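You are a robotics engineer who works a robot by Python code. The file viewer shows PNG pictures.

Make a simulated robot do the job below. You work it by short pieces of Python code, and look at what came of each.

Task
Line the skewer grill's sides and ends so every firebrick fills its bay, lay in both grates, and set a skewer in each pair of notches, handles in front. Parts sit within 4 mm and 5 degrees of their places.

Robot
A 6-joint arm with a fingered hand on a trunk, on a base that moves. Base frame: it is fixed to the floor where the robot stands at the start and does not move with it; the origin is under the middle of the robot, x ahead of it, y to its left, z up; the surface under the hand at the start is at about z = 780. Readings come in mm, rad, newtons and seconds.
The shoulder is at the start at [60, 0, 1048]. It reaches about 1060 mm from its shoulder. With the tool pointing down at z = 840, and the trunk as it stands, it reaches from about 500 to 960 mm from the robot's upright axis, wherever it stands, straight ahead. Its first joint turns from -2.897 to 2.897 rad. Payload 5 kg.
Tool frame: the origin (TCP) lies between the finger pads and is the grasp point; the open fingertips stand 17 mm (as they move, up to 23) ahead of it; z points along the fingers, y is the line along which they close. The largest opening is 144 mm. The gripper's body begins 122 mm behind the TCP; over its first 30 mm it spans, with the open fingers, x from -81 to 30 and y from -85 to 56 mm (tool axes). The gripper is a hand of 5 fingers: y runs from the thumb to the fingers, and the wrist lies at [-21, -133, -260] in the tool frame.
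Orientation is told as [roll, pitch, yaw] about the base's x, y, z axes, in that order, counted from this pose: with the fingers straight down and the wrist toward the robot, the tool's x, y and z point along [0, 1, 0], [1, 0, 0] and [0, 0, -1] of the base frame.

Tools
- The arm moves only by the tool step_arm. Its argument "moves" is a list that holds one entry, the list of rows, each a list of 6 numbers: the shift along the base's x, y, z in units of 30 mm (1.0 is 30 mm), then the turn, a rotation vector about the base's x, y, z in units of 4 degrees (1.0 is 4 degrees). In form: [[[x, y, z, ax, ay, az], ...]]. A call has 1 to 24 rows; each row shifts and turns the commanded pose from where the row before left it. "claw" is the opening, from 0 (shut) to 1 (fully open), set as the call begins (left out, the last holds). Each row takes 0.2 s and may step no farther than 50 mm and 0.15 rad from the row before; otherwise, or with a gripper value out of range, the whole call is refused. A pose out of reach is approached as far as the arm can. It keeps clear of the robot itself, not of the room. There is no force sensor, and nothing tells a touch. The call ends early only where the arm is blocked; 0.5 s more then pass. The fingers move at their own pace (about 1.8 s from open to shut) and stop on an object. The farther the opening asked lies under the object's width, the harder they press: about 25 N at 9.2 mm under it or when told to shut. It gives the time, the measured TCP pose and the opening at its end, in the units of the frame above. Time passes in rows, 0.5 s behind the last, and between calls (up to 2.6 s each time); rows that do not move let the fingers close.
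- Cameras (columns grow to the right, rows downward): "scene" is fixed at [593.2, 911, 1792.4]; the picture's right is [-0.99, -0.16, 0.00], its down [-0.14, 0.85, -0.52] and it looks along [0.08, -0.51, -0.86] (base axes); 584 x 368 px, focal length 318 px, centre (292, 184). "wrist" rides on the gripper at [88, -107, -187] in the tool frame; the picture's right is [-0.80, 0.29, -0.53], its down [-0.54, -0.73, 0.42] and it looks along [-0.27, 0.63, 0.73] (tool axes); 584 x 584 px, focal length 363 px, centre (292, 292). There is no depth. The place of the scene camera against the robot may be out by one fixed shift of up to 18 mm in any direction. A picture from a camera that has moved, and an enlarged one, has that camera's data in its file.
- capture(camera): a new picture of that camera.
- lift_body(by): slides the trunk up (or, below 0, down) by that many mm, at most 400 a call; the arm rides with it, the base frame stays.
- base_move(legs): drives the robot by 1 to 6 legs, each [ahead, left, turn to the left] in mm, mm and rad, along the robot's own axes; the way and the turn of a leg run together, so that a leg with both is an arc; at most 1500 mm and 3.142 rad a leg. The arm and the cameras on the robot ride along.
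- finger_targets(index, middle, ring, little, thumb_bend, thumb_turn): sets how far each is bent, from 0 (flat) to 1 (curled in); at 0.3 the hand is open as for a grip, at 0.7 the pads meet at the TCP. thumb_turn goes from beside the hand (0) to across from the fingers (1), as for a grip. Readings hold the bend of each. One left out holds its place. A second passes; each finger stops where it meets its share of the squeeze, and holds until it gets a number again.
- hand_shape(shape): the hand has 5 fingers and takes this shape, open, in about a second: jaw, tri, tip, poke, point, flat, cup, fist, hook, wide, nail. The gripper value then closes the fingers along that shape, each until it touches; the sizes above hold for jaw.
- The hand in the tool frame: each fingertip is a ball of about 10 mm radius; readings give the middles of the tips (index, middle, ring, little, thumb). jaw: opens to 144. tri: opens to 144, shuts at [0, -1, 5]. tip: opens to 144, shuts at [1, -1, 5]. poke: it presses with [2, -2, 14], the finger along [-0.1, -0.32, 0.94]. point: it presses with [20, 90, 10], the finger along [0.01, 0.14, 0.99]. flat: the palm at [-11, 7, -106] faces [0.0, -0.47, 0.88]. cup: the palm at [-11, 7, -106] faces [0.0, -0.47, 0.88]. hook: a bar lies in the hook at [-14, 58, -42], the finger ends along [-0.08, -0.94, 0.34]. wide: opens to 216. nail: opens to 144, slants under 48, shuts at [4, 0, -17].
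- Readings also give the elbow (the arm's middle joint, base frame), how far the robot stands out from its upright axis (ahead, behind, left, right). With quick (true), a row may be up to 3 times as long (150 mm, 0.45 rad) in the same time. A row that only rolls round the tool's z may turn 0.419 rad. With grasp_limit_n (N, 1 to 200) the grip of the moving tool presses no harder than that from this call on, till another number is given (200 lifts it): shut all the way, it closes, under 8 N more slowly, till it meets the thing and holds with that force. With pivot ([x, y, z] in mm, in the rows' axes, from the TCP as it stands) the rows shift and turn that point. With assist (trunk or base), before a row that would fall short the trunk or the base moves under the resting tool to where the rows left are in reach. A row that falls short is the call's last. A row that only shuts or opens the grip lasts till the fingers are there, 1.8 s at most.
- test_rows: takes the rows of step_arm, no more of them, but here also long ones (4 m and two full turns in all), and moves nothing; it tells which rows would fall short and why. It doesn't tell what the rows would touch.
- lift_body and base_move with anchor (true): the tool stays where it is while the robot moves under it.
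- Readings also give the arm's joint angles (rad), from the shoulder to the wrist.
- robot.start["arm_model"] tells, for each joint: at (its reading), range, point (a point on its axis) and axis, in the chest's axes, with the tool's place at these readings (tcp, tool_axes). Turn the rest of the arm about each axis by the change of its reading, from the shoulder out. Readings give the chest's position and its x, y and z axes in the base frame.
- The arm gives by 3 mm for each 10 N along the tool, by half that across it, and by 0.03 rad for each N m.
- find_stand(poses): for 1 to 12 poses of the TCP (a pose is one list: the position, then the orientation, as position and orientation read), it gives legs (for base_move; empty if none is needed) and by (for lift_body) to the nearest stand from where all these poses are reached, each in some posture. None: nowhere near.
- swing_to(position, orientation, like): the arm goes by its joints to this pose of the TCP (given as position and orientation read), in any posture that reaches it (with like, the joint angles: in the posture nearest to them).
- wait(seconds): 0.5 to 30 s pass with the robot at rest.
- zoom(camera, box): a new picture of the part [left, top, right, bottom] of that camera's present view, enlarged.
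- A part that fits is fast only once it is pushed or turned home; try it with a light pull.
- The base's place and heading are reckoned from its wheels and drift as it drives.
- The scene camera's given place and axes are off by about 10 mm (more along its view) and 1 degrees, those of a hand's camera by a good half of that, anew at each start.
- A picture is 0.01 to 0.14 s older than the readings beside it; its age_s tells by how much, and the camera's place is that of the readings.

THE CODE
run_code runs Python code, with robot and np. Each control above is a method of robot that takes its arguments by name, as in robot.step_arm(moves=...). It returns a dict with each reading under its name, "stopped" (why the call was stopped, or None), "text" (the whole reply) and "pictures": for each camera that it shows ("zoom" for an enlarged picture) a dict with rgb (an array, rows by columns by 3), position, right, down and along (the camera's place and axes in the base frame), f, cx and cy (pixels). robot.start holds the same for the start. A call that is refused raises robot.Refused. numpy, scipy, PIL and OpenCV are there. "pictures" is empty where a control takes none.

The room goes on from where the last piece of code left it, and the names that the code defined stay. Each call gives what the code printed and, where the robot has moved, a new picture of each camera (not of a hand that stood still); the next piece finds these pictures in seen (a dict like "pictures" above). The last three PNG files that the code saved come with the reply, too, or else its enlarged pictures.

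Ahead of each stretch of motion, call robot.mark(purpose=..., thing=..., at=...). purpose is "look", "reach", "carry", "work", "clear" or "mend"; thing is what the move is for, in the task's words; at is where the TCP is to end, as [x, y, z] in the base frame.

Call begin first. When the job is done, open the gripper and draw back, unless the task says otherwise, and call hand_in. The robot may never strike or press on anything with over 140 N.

Request:
begin()

```text
The code runs in /workdir/runs/start0.
t: 0.0
position: [495.8, -160.7, 1053.7]
orientation: [0.001, 0.0, -0.002]
finger_gap: 143.5
shape: jaw
bend: [0.3, 0.3, 0.3, 0.3, 0.3, 0.97]
fingertips: [[9.1, 80.8, 4.8], [-15.4, 81.4, 5.4], [-39.3, 83.2, 0.3], [-61.0, 80.1, -25.9], [0.2, -83.0, 2.3]]
joint angles: [0.539, -0.25, 0.0, 2.126, 0.243, 0.869, -1.03]
elbow: [16.2, 23.7, 1403.1]
trunk travel left (down, up): [-457.0, 133.0]
robot x, y, heading: [-2.7, -1.9, 0.0]
stands out: [605.0, 319.0, 319.0, 319.0]
chest position: [-0.3, 0.3, 1048.3]
chest axes: [[1.0, 0.0, -0.0003], [0.0, 1.0, -0.0001], [0.0003, 0.0001, 1.0]]
at 0 s; pictures: scene, wrist
```

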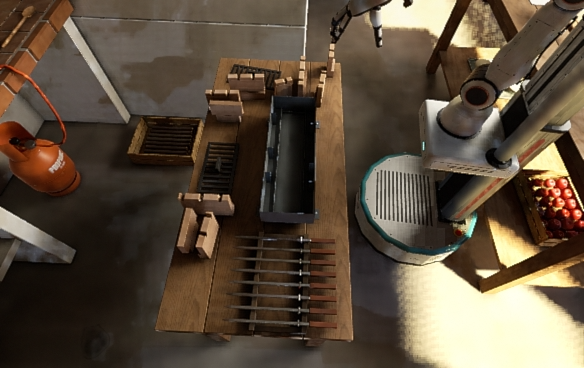

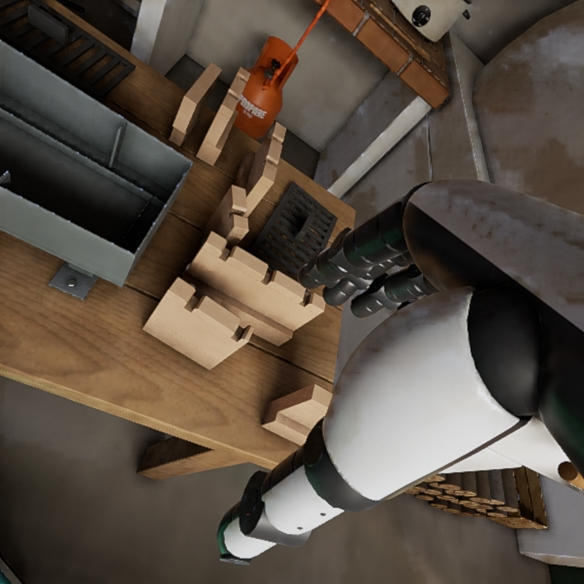

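```python
import os, json
print(robot.start.keys())
print(robot.start['arm_model'])
for k,v in robot.start['pictures'].items():
    print(k, {a:(b if a!='rgb' else b.shape) for a,b in v.items()})
print(os.listdir('.'))
r=robot.zoom(camera='scene', box=[190,30,360,140])
print(r['text'])
r=robot.zoom(camera='scene', box=[170,130,340,240])
r=robot.zoom(camera='scene', box=[190,230,360,340])
```

```text
dict_keys(['stopped', 'text', 't', 'position', 'orientation', 'finger_gap', 'shape', 'bend', 'fingertips', 'joint angles', 'elbow', 'trunk travel left (down, up)', 'robot x, y, heading', 'stands out', 'chest position', 'chest axes', 'pictures', 'arm_model'])
{'at': [0.53843, -0.24906, 0.0, 2.12651, 0.24173, 0.8697, -1.02974], 'range': [[-2.86234, 2.86234], [-1.46608, 2.05949], [0.0, 0.0], [0.03491, 2.56563], [-2.86234, 2.86234], [-2.86234, 2.86234], [-3.00197, 3.00197]], 'point': [[59.7, -0.1, -171.4], [59.6, -0.1, 0.3], [37.1, 13.3, 103.1], [17.2, 25.2, 352.7], [134.8, -45.1, 350.4], [363.2, -181.5, 266.3], [405.3, -181.5, 210.4]], 'axis': [[0.0003, 0.0001, -1.0], [0.5129, 0.8585, 0.0002], [0.0, 0.0, 0.0], [0.5129, 0.8585, 0.0002], [0.8185, -0.4889, -0.3017], [0.8942, 0.4451, 0.047], [0.6017, -0.0008, -0.7987]], 'slides': [False, False, False, False, False, False, False], 'tcp': [496.5, -160.4, 6.0], 'tool_axes': [[0.0009, 1.0, -0.0003], [1.0, -0.0009, -0.0001], [-0.0001, -0.0003, -1.0]]}
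scene {'position': array([ 593.2,  911. , 1792.4]), 'right': array([-0.9873, -0.1587,  0.    ]), 'down': array([-0.1358,  0.8453, -0.5167]), 'along': array([ 0.082 , -0.5101, -0.8562]), 'f': 317.7, 'cx': 292.0, 'cy': 184.0, 'age_s': 0.052, 'rgb': (368, 584, 3)}
wrist {'position': array([ 390. ,  -73.8, 1241.2]), 'right': array([ 0.2836, -0.7962,  0.5344]), 'down': array([-0.7259, -0.5424, -0.423 ]), 'along': array([ 0.6266, -0.2679, -0.7318]), 'f': 363.1, 'cx': 292.0, 'cy': 292.0, 'age_s': 0.022, 'rgb': (584, 584, 3)}
['now.json', '.link', '.new', '.mark', '.shown', 'printed.txt', 'pics']
3.35 times; it has an f, cx and cy of its own
at 0 s; pictures: 002_zoom.png, 003_zoom.png, 004_zoom.png
```

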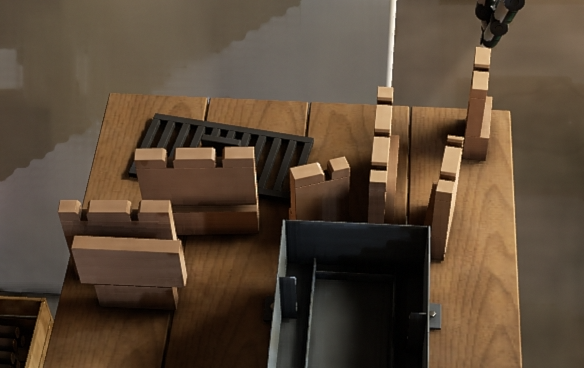

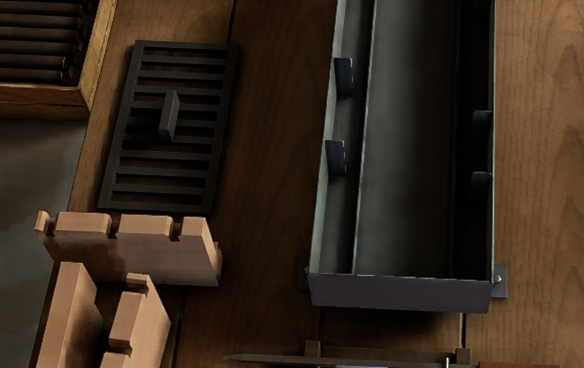

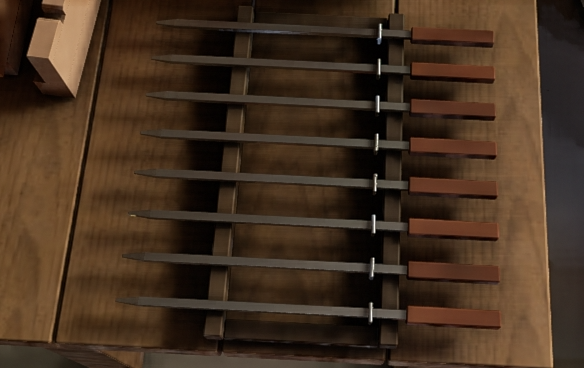

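```python
import cv2
from PIL import Image, ImageDraw
def gam(rgb,g=0.6):
    return (255*(rgb/255.)**g).astype(np.uint8)
Z={}
def zoom(cam,box,name,g=0.6,scale=2):
    r=robot.zoom(camera=cam,box=box)
    p=r['pictures']['zoom']
    Z[name]=p
    im=Image.fromarray(gam(p['rgb'],g))
    if scale!=1: im=im.resize((int(im.width*scale),int(im.height*scale)),Image.BICUBIC)
    im.save(name+'.png')
    return p
p=zoom('scene',[240,85,340,160],'a')
print({a:(b if a!='rgb' else b.shape) for a,b in p.items()})
p=zoom('scene',[240,155,340,230],'b')
p=zoom('scene',[165,185,265,265],'c')
print({a:(b if a!='rgb' else b.shape) for a,b in p.items()})
```

```text
{'position': array([ 593.2,  911. , 1792.4]), 'right': array([-0.9873, -0.1587,  0.    ]), 'down': array([-0.1358,  0.8453, -0.5167]), 'along': array([ 0.082 , -0.5101, -0.8562]), 'f': 1558.9, 'cx': 301.8, 'cy': 485.8, 'age_s': 0.052, 'rgb': (368, 584, 3)}
{'position': array([ 593.2,  911. , 1792.4]), 'right': array([-0.9873, -0.1587,  0.    ]), 'down': array([-0.1358,  0.8453, -0.5167]), 'along': array([ 0.082 , -0.5101, -0.8562]), 'f': 1461.5, 'cx': 646.2, 'cy': -4.6, 'age_s': 0.052, 'rgb': (368, 584, 3)}
at 0 s; pictures: a.png, b.png, c.png
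```

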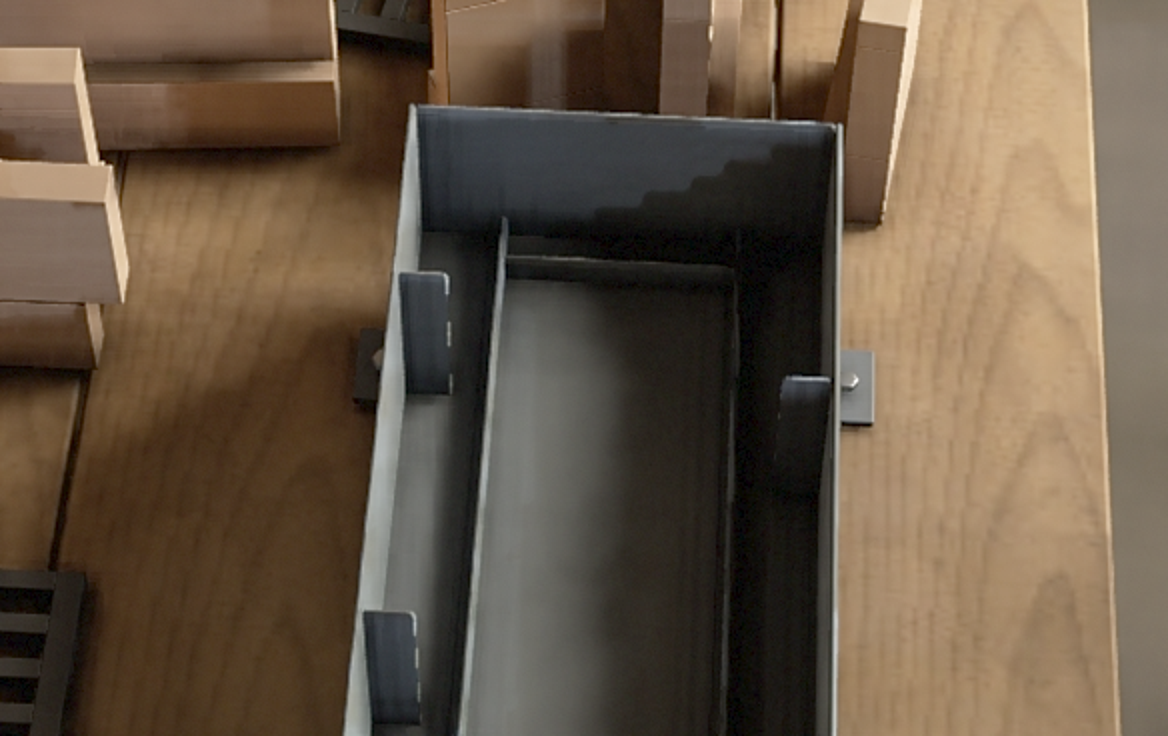

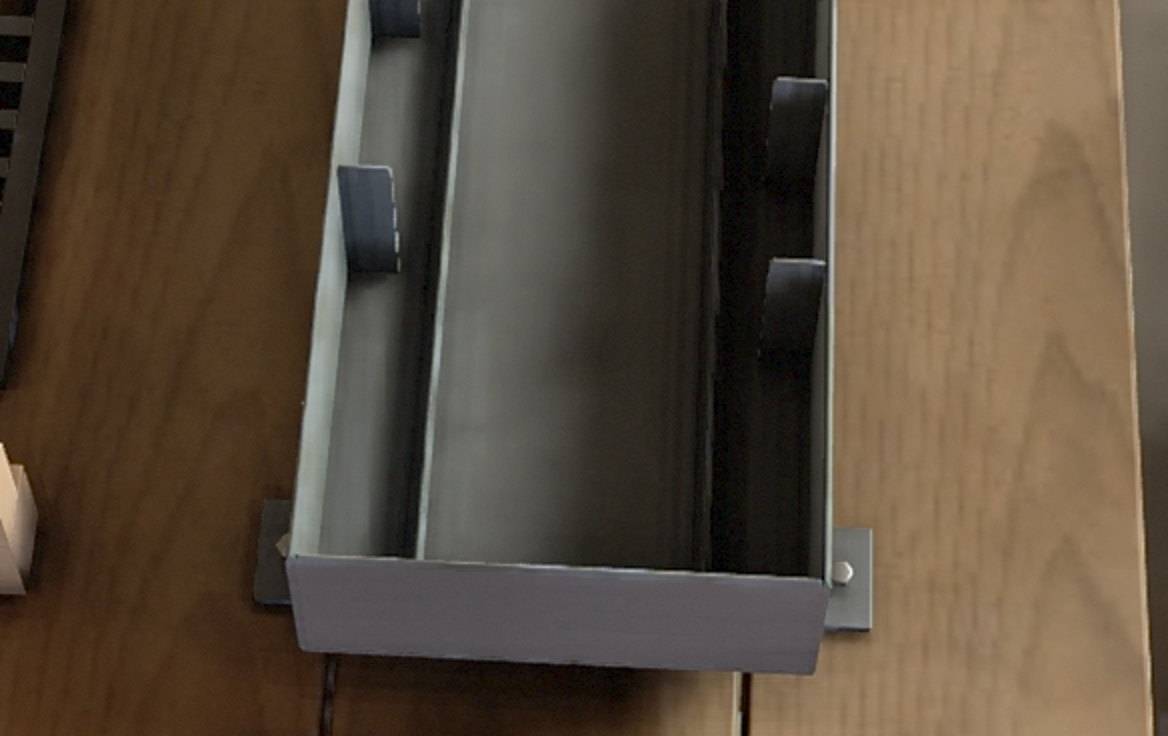

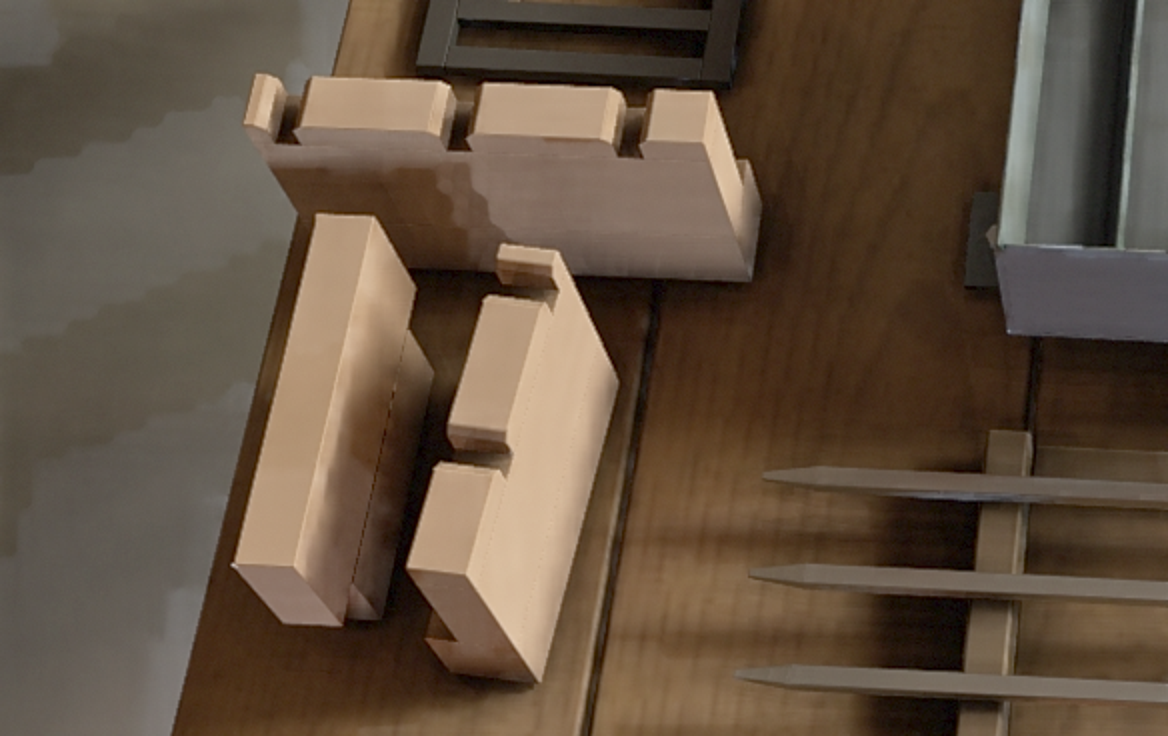

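```python
p=zoom('scene',[195,58,292,128],'d')
p=zoom('scene',[265,38,345,112],'e')
p=zoom('wrist',[120,40,380,300],'f',g=0.75,scale=2)
```

```text
at 0 s; pictures: d.png, e.png, f.png
```

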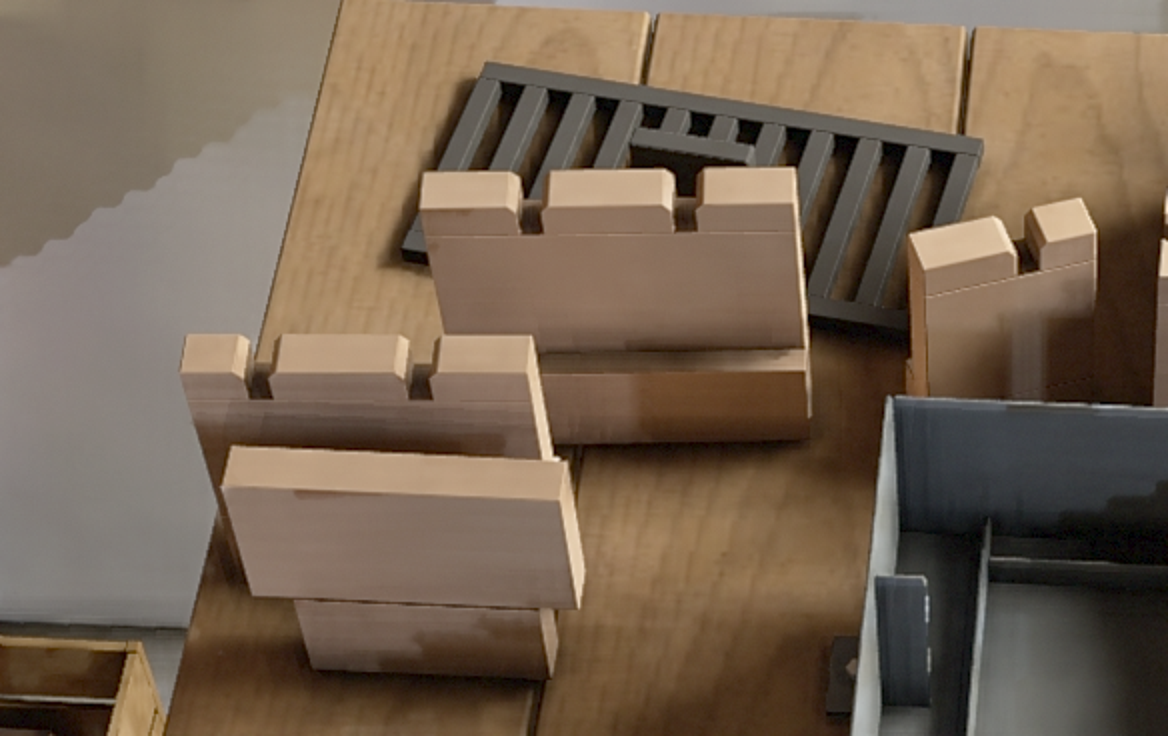

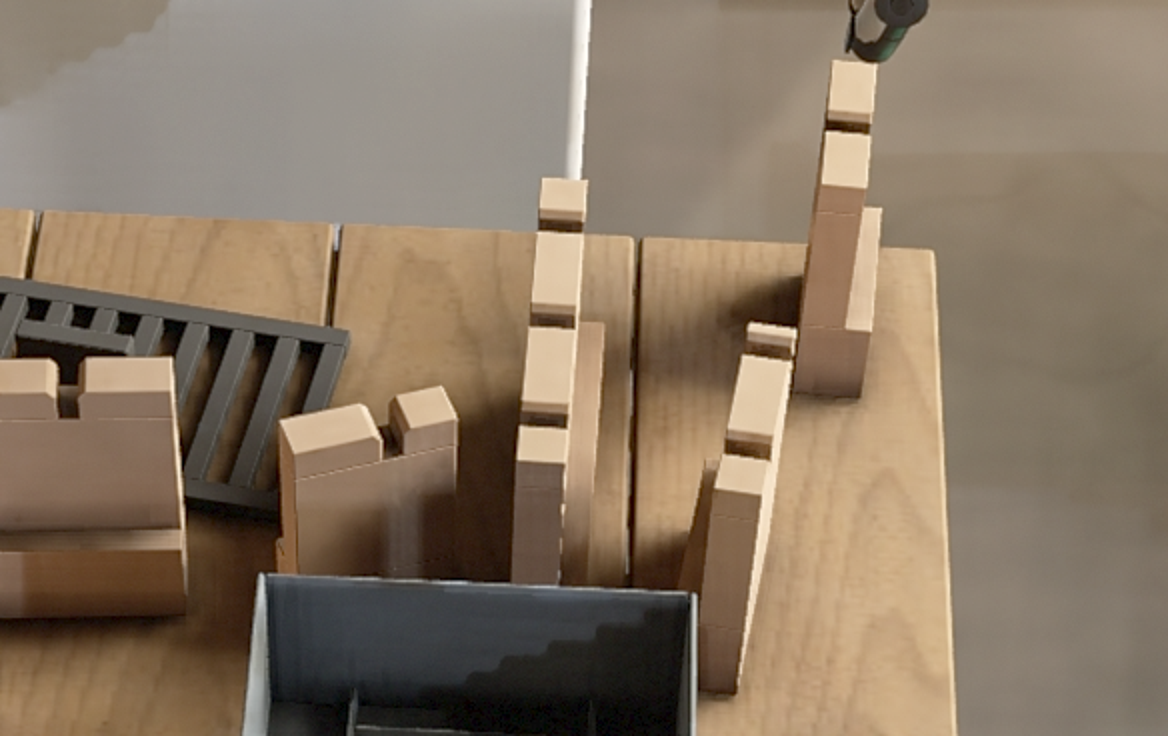

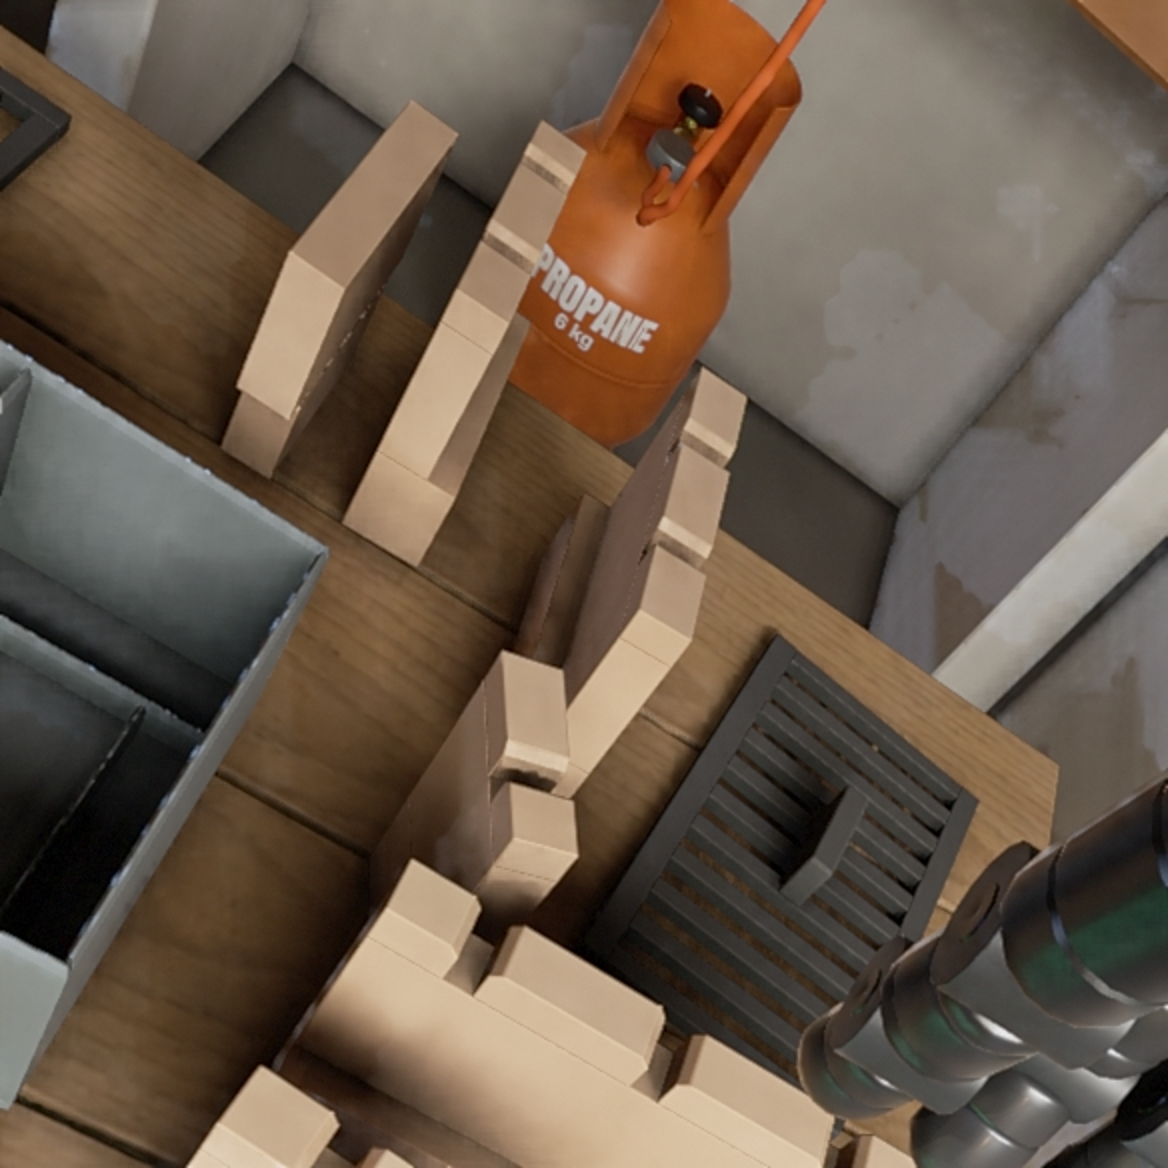

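```python
p=zoom('wrist',[130,210,370,450],'g',g=0.75,scale=2)
p=zoom('wrist',[0,60,240,300],'h',g=0.6,scale=2)
p=zoom('wrist',[0,0,160,160],'i',g=0.5,scale=2)
```

```text
at 0 s; pictures: g.png, h.png, i.png
```

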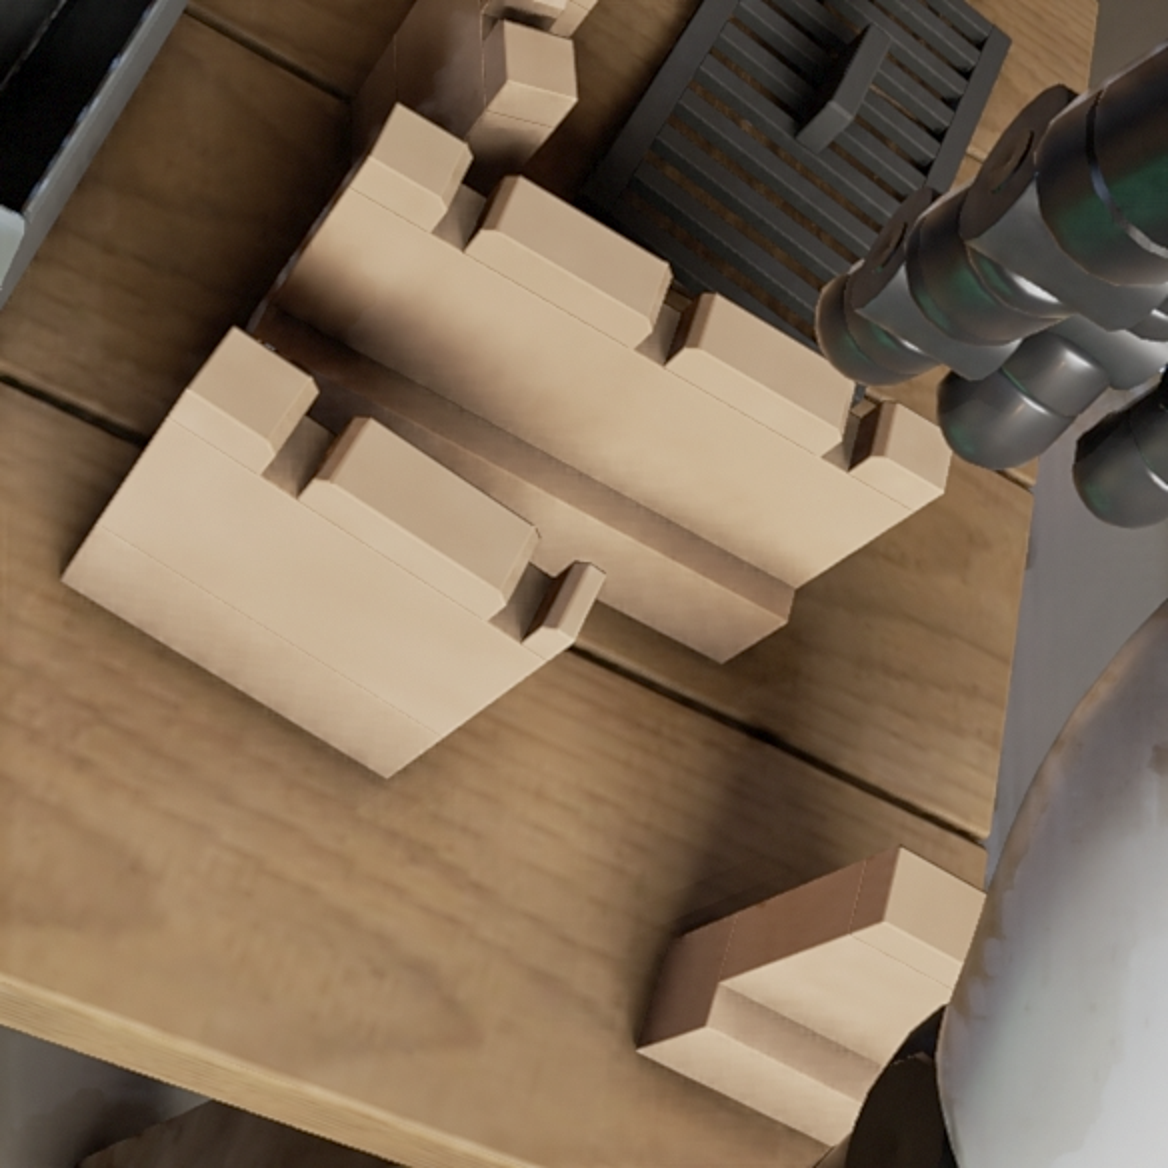

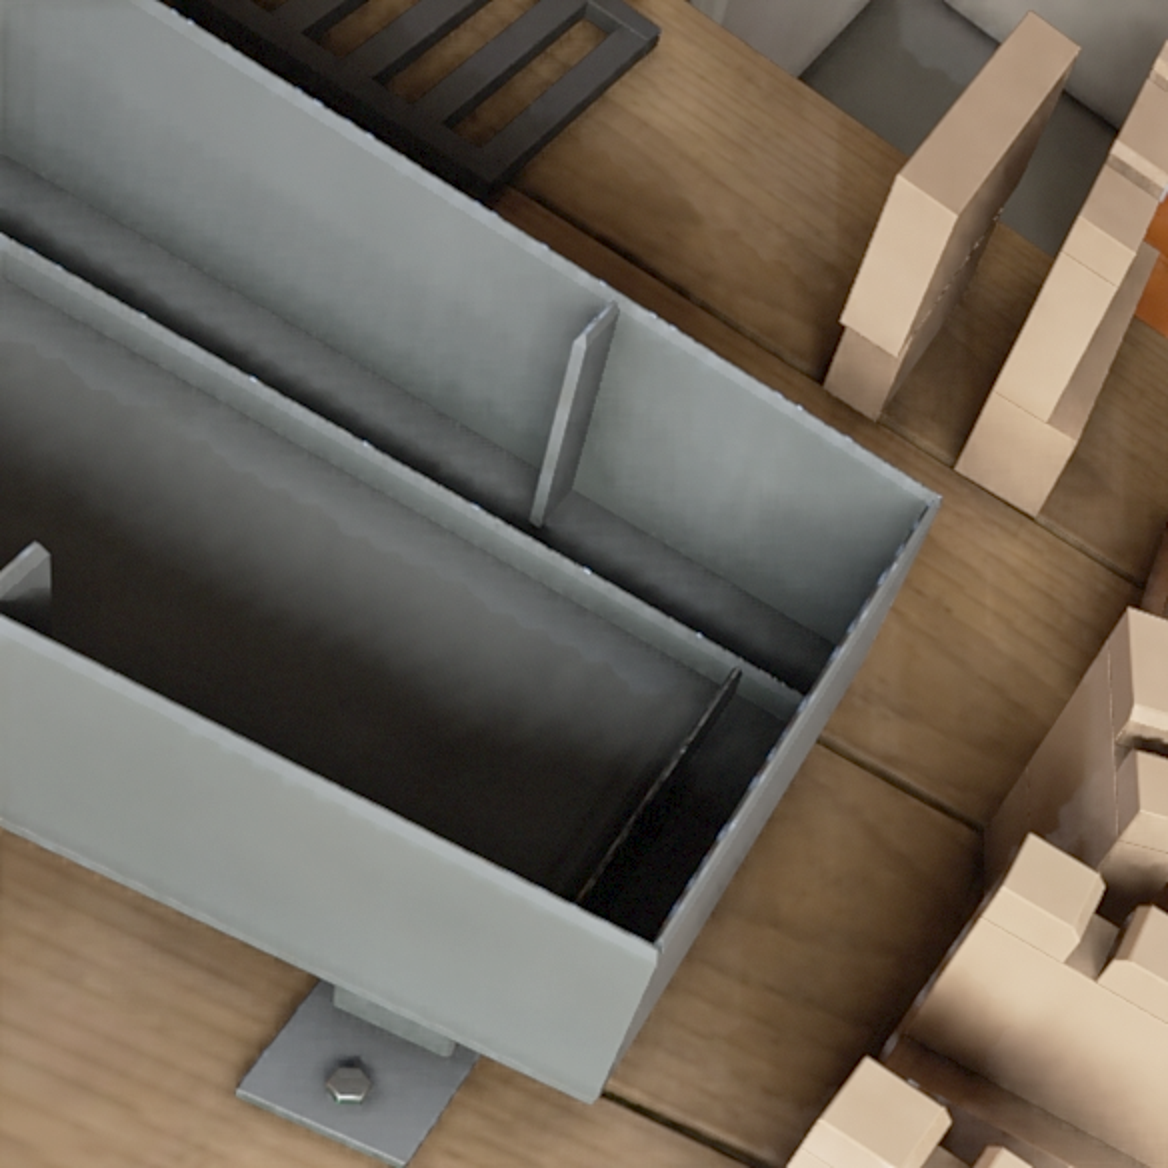

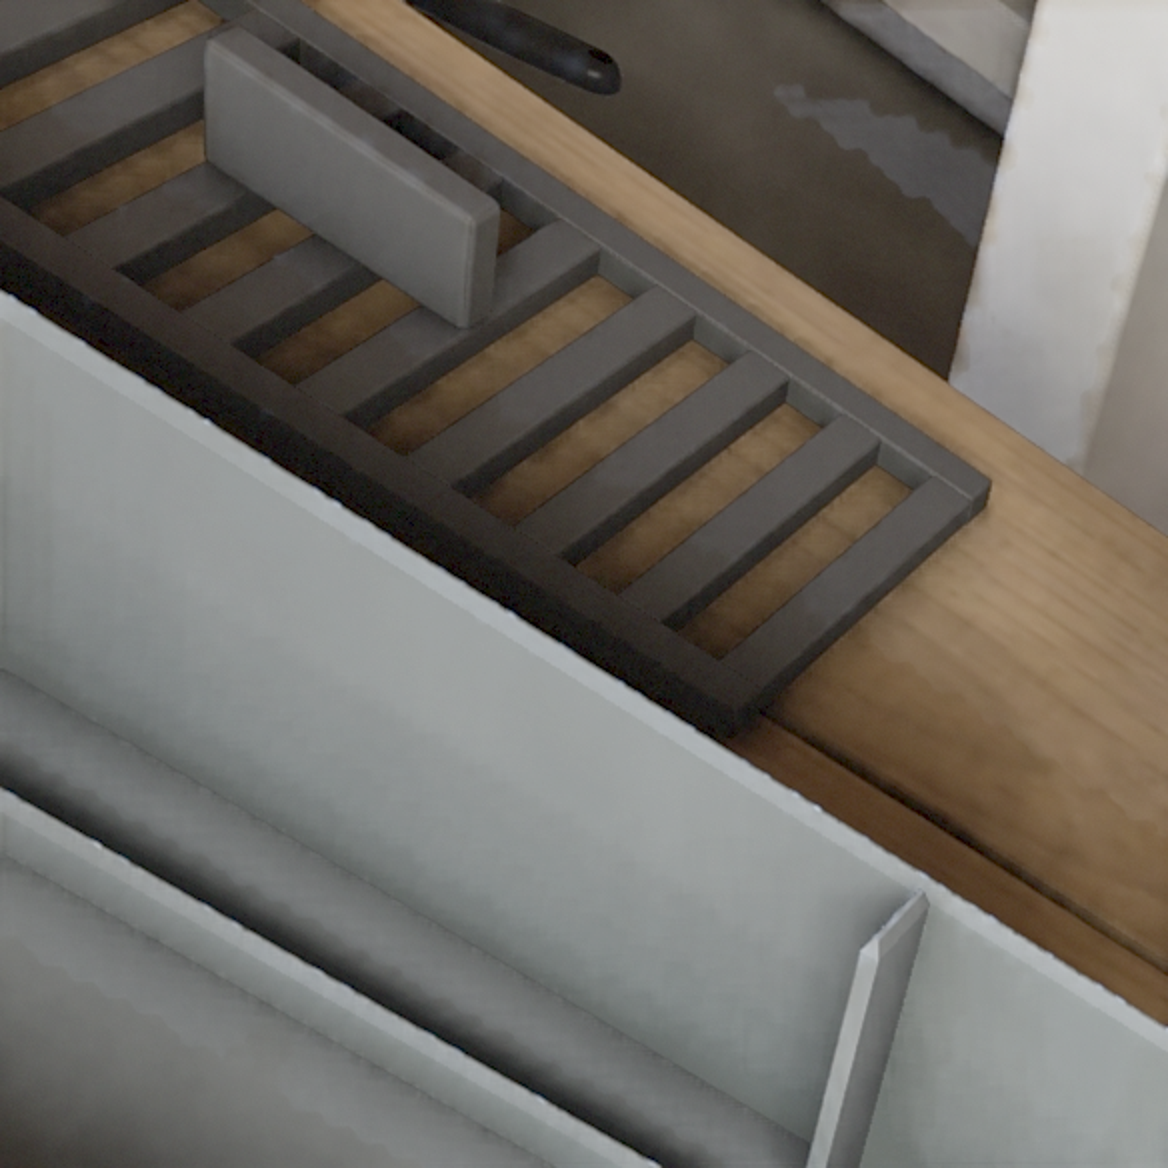

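```python
from scipy.spatial.transform import Rotation as Rot
from scipy.optimize import least_squares
def ray(p,u,v,s=2):
    u=u/s; v=v/s
    d=p['along']+p['right']*(u-p['cx'])/p['f']+p['down']*(v-p['cy'])/p['f']
    return np.array(p['position'],float), d/np.linalg.norm(d)
def onz(p,u,v,z,s=2):
    o,d=ray(p,u,v,s); return o+d*(z-o[2])/d[2]
def proj(p,X,s=2):
    X=np.asarray(X,float)-p['position']
    z=X@p['along']
    return np.stack([(X@p['right'])/z*p['f']+p['cx'],(X@p['down'])/z*p['f']+p['cy']],-1)*s
def tri(obs):
    A=np.zeros((3,3));b=np.zeros(3);R=[]
    for n,u,v in obs:
        o,d=ray(Z[n],u,v);M=np.eye(3)-np.outer(d,d);A+=M;b+=M@o;R.append((o,M))
    X=np.linalg.solve(A,b)
    return X,[np.linalg.norm(M@(X-o)) for o,M in R]
np.set_printoptions(precision=1,suppress=True,linewidth=150)
pts={'g far right top':[('a',413,104),('h',940,497)],
'g near right top':[('a',841,124),('h',657,948)],
'foot corner':[('a',874,351),('h',401,1164)],
'foot corner2':[('a',874,424),('h',238,1092)],
'end top a':[('d',560,499),('f',290,252)],
'end top b':[('d',566,461),('f',344,288)],
'end top c':[('d',223,486),('f',412,101)],
'end top d':[('d',231,446),('f',458,134)],
'end bot':[('d',551,680),('f',222,447)],
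'b2 near bottom':[('e',737,693),('g',62,580)],
'b3 top':[('e',587,180),('g',945,455)],
'b1 bottom':[('e',861,397),('g',637,1048)],
'grate corner':[('d',486,62),('f',978,799)],
}
for k,o in pts.items(): print(k,*tri(o))
```

```text
g far right top [809.8  -8.9 884.2] [np.float64(16.398441755647838), np.float64(16.39844175564775)]
g near right top [634.  -28.2 884. ] [np.float64(17.708830144460283), np.float64(17.708830144460183)]
foot corner [605.9  -0.8 786. ] [np.float64(20.635999721909528), np.float64(20.635999721909364)]
foot corner2 [601.4  38.  785.3] [np.float64(20.22021318124441), np.float64(20.220213181244223)]
end top a [920.3  63.6 883.6] [np.float64(16.585103519209195), np.float64(16.585103519209)]
end top b [923.2  44.  883.3] [np.float64(16.331637033277797), np.float64(16.331637033277843)]
end top c [1046.2   77.5  883.7] [np.float64(16.1144921629012), np.float64(16.114492162900802)]
end top d [1049.    57.8  883.9] [np.float64(16.278147087824504), np.float64(16.278147087824514)]
end bot [936.   64.3 782.8] [np.float64(18.091904936771762), np.float64(18.091904936771908)]
b2 near bottom [612.1 -79.  781.4] [np.float64(20.21038368443384), np.float64(20.21038368443386)]
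b3 top [ 718.1 -261.6  892.6] [np.float64(12.098883389920207), np.float64(12.098883389920392)]
b1 bottom [ 578.2 -286.2  770.4] [np.float64(19.37979489964465), np.float64(19.37979489964475)]
grate corner [1060.2 -292.4  780.2] [np.float64(16.10180565369299), np.float64(16.101805653692875)]
at 0 s; pictures: none, as the robot has not moved
```

```python
import time, pickle
def mosaic(cam,box,k=6):
    W,H=(584,368) if cam=='scene' else (584,584)
    tw,th=W/k,H/k
    l,t,r_,b=box
    nx=max(1,int(np.ceil((r_-l-2)/(tw-2))));ny=max(1,int(np.ceil((b-t-2)/(th-2))))
    xs=np.linspace(l,max(l,r_-tw),nx);ys=np.linspace(t,max(t,b-th),ny)
    cw,ch=int((r_-l)*k),int((b-t)*k)
    acc=np.zeros((ch,cw,3),np.float32);wt=np.zeros((ch,cw),np.float32)
    f0=317.7 if cam=='scene' else 363.1
    F=f0*k;CX=(W/2-l)*k;CY=(H/2-t)*k
    for y in ys:
        for x in xs:
            x=min(x,W-tw);y=min(y,H-th)
            p=robot.zoom(camera=cam,box=[float(x),float(y),float(x+tw),float(y+th)])['pictures']['zoom']
            s=F/p['f']
            M=np.array([[s,0,CX-0.5-s*(p['cx']-0.5)],[0,s,CY-0.5-s*(p['cy']-0.5)]])
            im=cv2.warpAffine(p['rgb'].astype(np.float32),M,(cw,ch),flags=cv2.INTER_LINEAR,borderMode=cv2.BORDER_REPLICATE)
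            w=np.ones(p['rgb'].shape[:2],np.float32);w[:2]=w[-2:]=0.01;w[:,:2]=w[:,-2:]=0.01
            w=cv2.warpAffine(w,M,(cw,ch),flags=cv2.INTER_LINEAR)
            acc+=im*w[...,None];wt+=w
    img=(acc/np.maximum(wt,1e-6)[...,None]).clip(0,255).astype(np.uint8)
    return dict(rgb=img,f=F,cx=CX,cy=CY,position=np.array(p['position']),right=np.array(p['right']),down=np.array(p['down']),along=np.array(p['along']),cam=cam,box=box,k=k)
t0=time.time()
V={}
V['s0']=mosaic('scene',[150,0,420,350],6)
print(time.time()-t0)
V['w0']=mosaic('wrist',[0,0,400,584],4)
print(time.time()-t0)
def show(v,box=None,name='v',g=0.6,size=1200):
    im=Image.fromarray(gam(v['rgb'],g))
    if box is not None: im=im.crop(box)
    s=size/max(im.size)
    im.resize((int(im.width*s),int(im.height*s)),Image.BICUBIC).save(name+'.png'); print(name,'scale',s)
show(V['s0'],name='v1');show(V['w0'],name='v2')
p=zoom('scene',[285,230,345,270],'j')
```

```text
13.443424940109253
30.67458152770996
v1 scale 0.5714285714285714
v2 scale 0.5136986301369864
at 0 s; pictures: v1.png, v2.png, j.png
```

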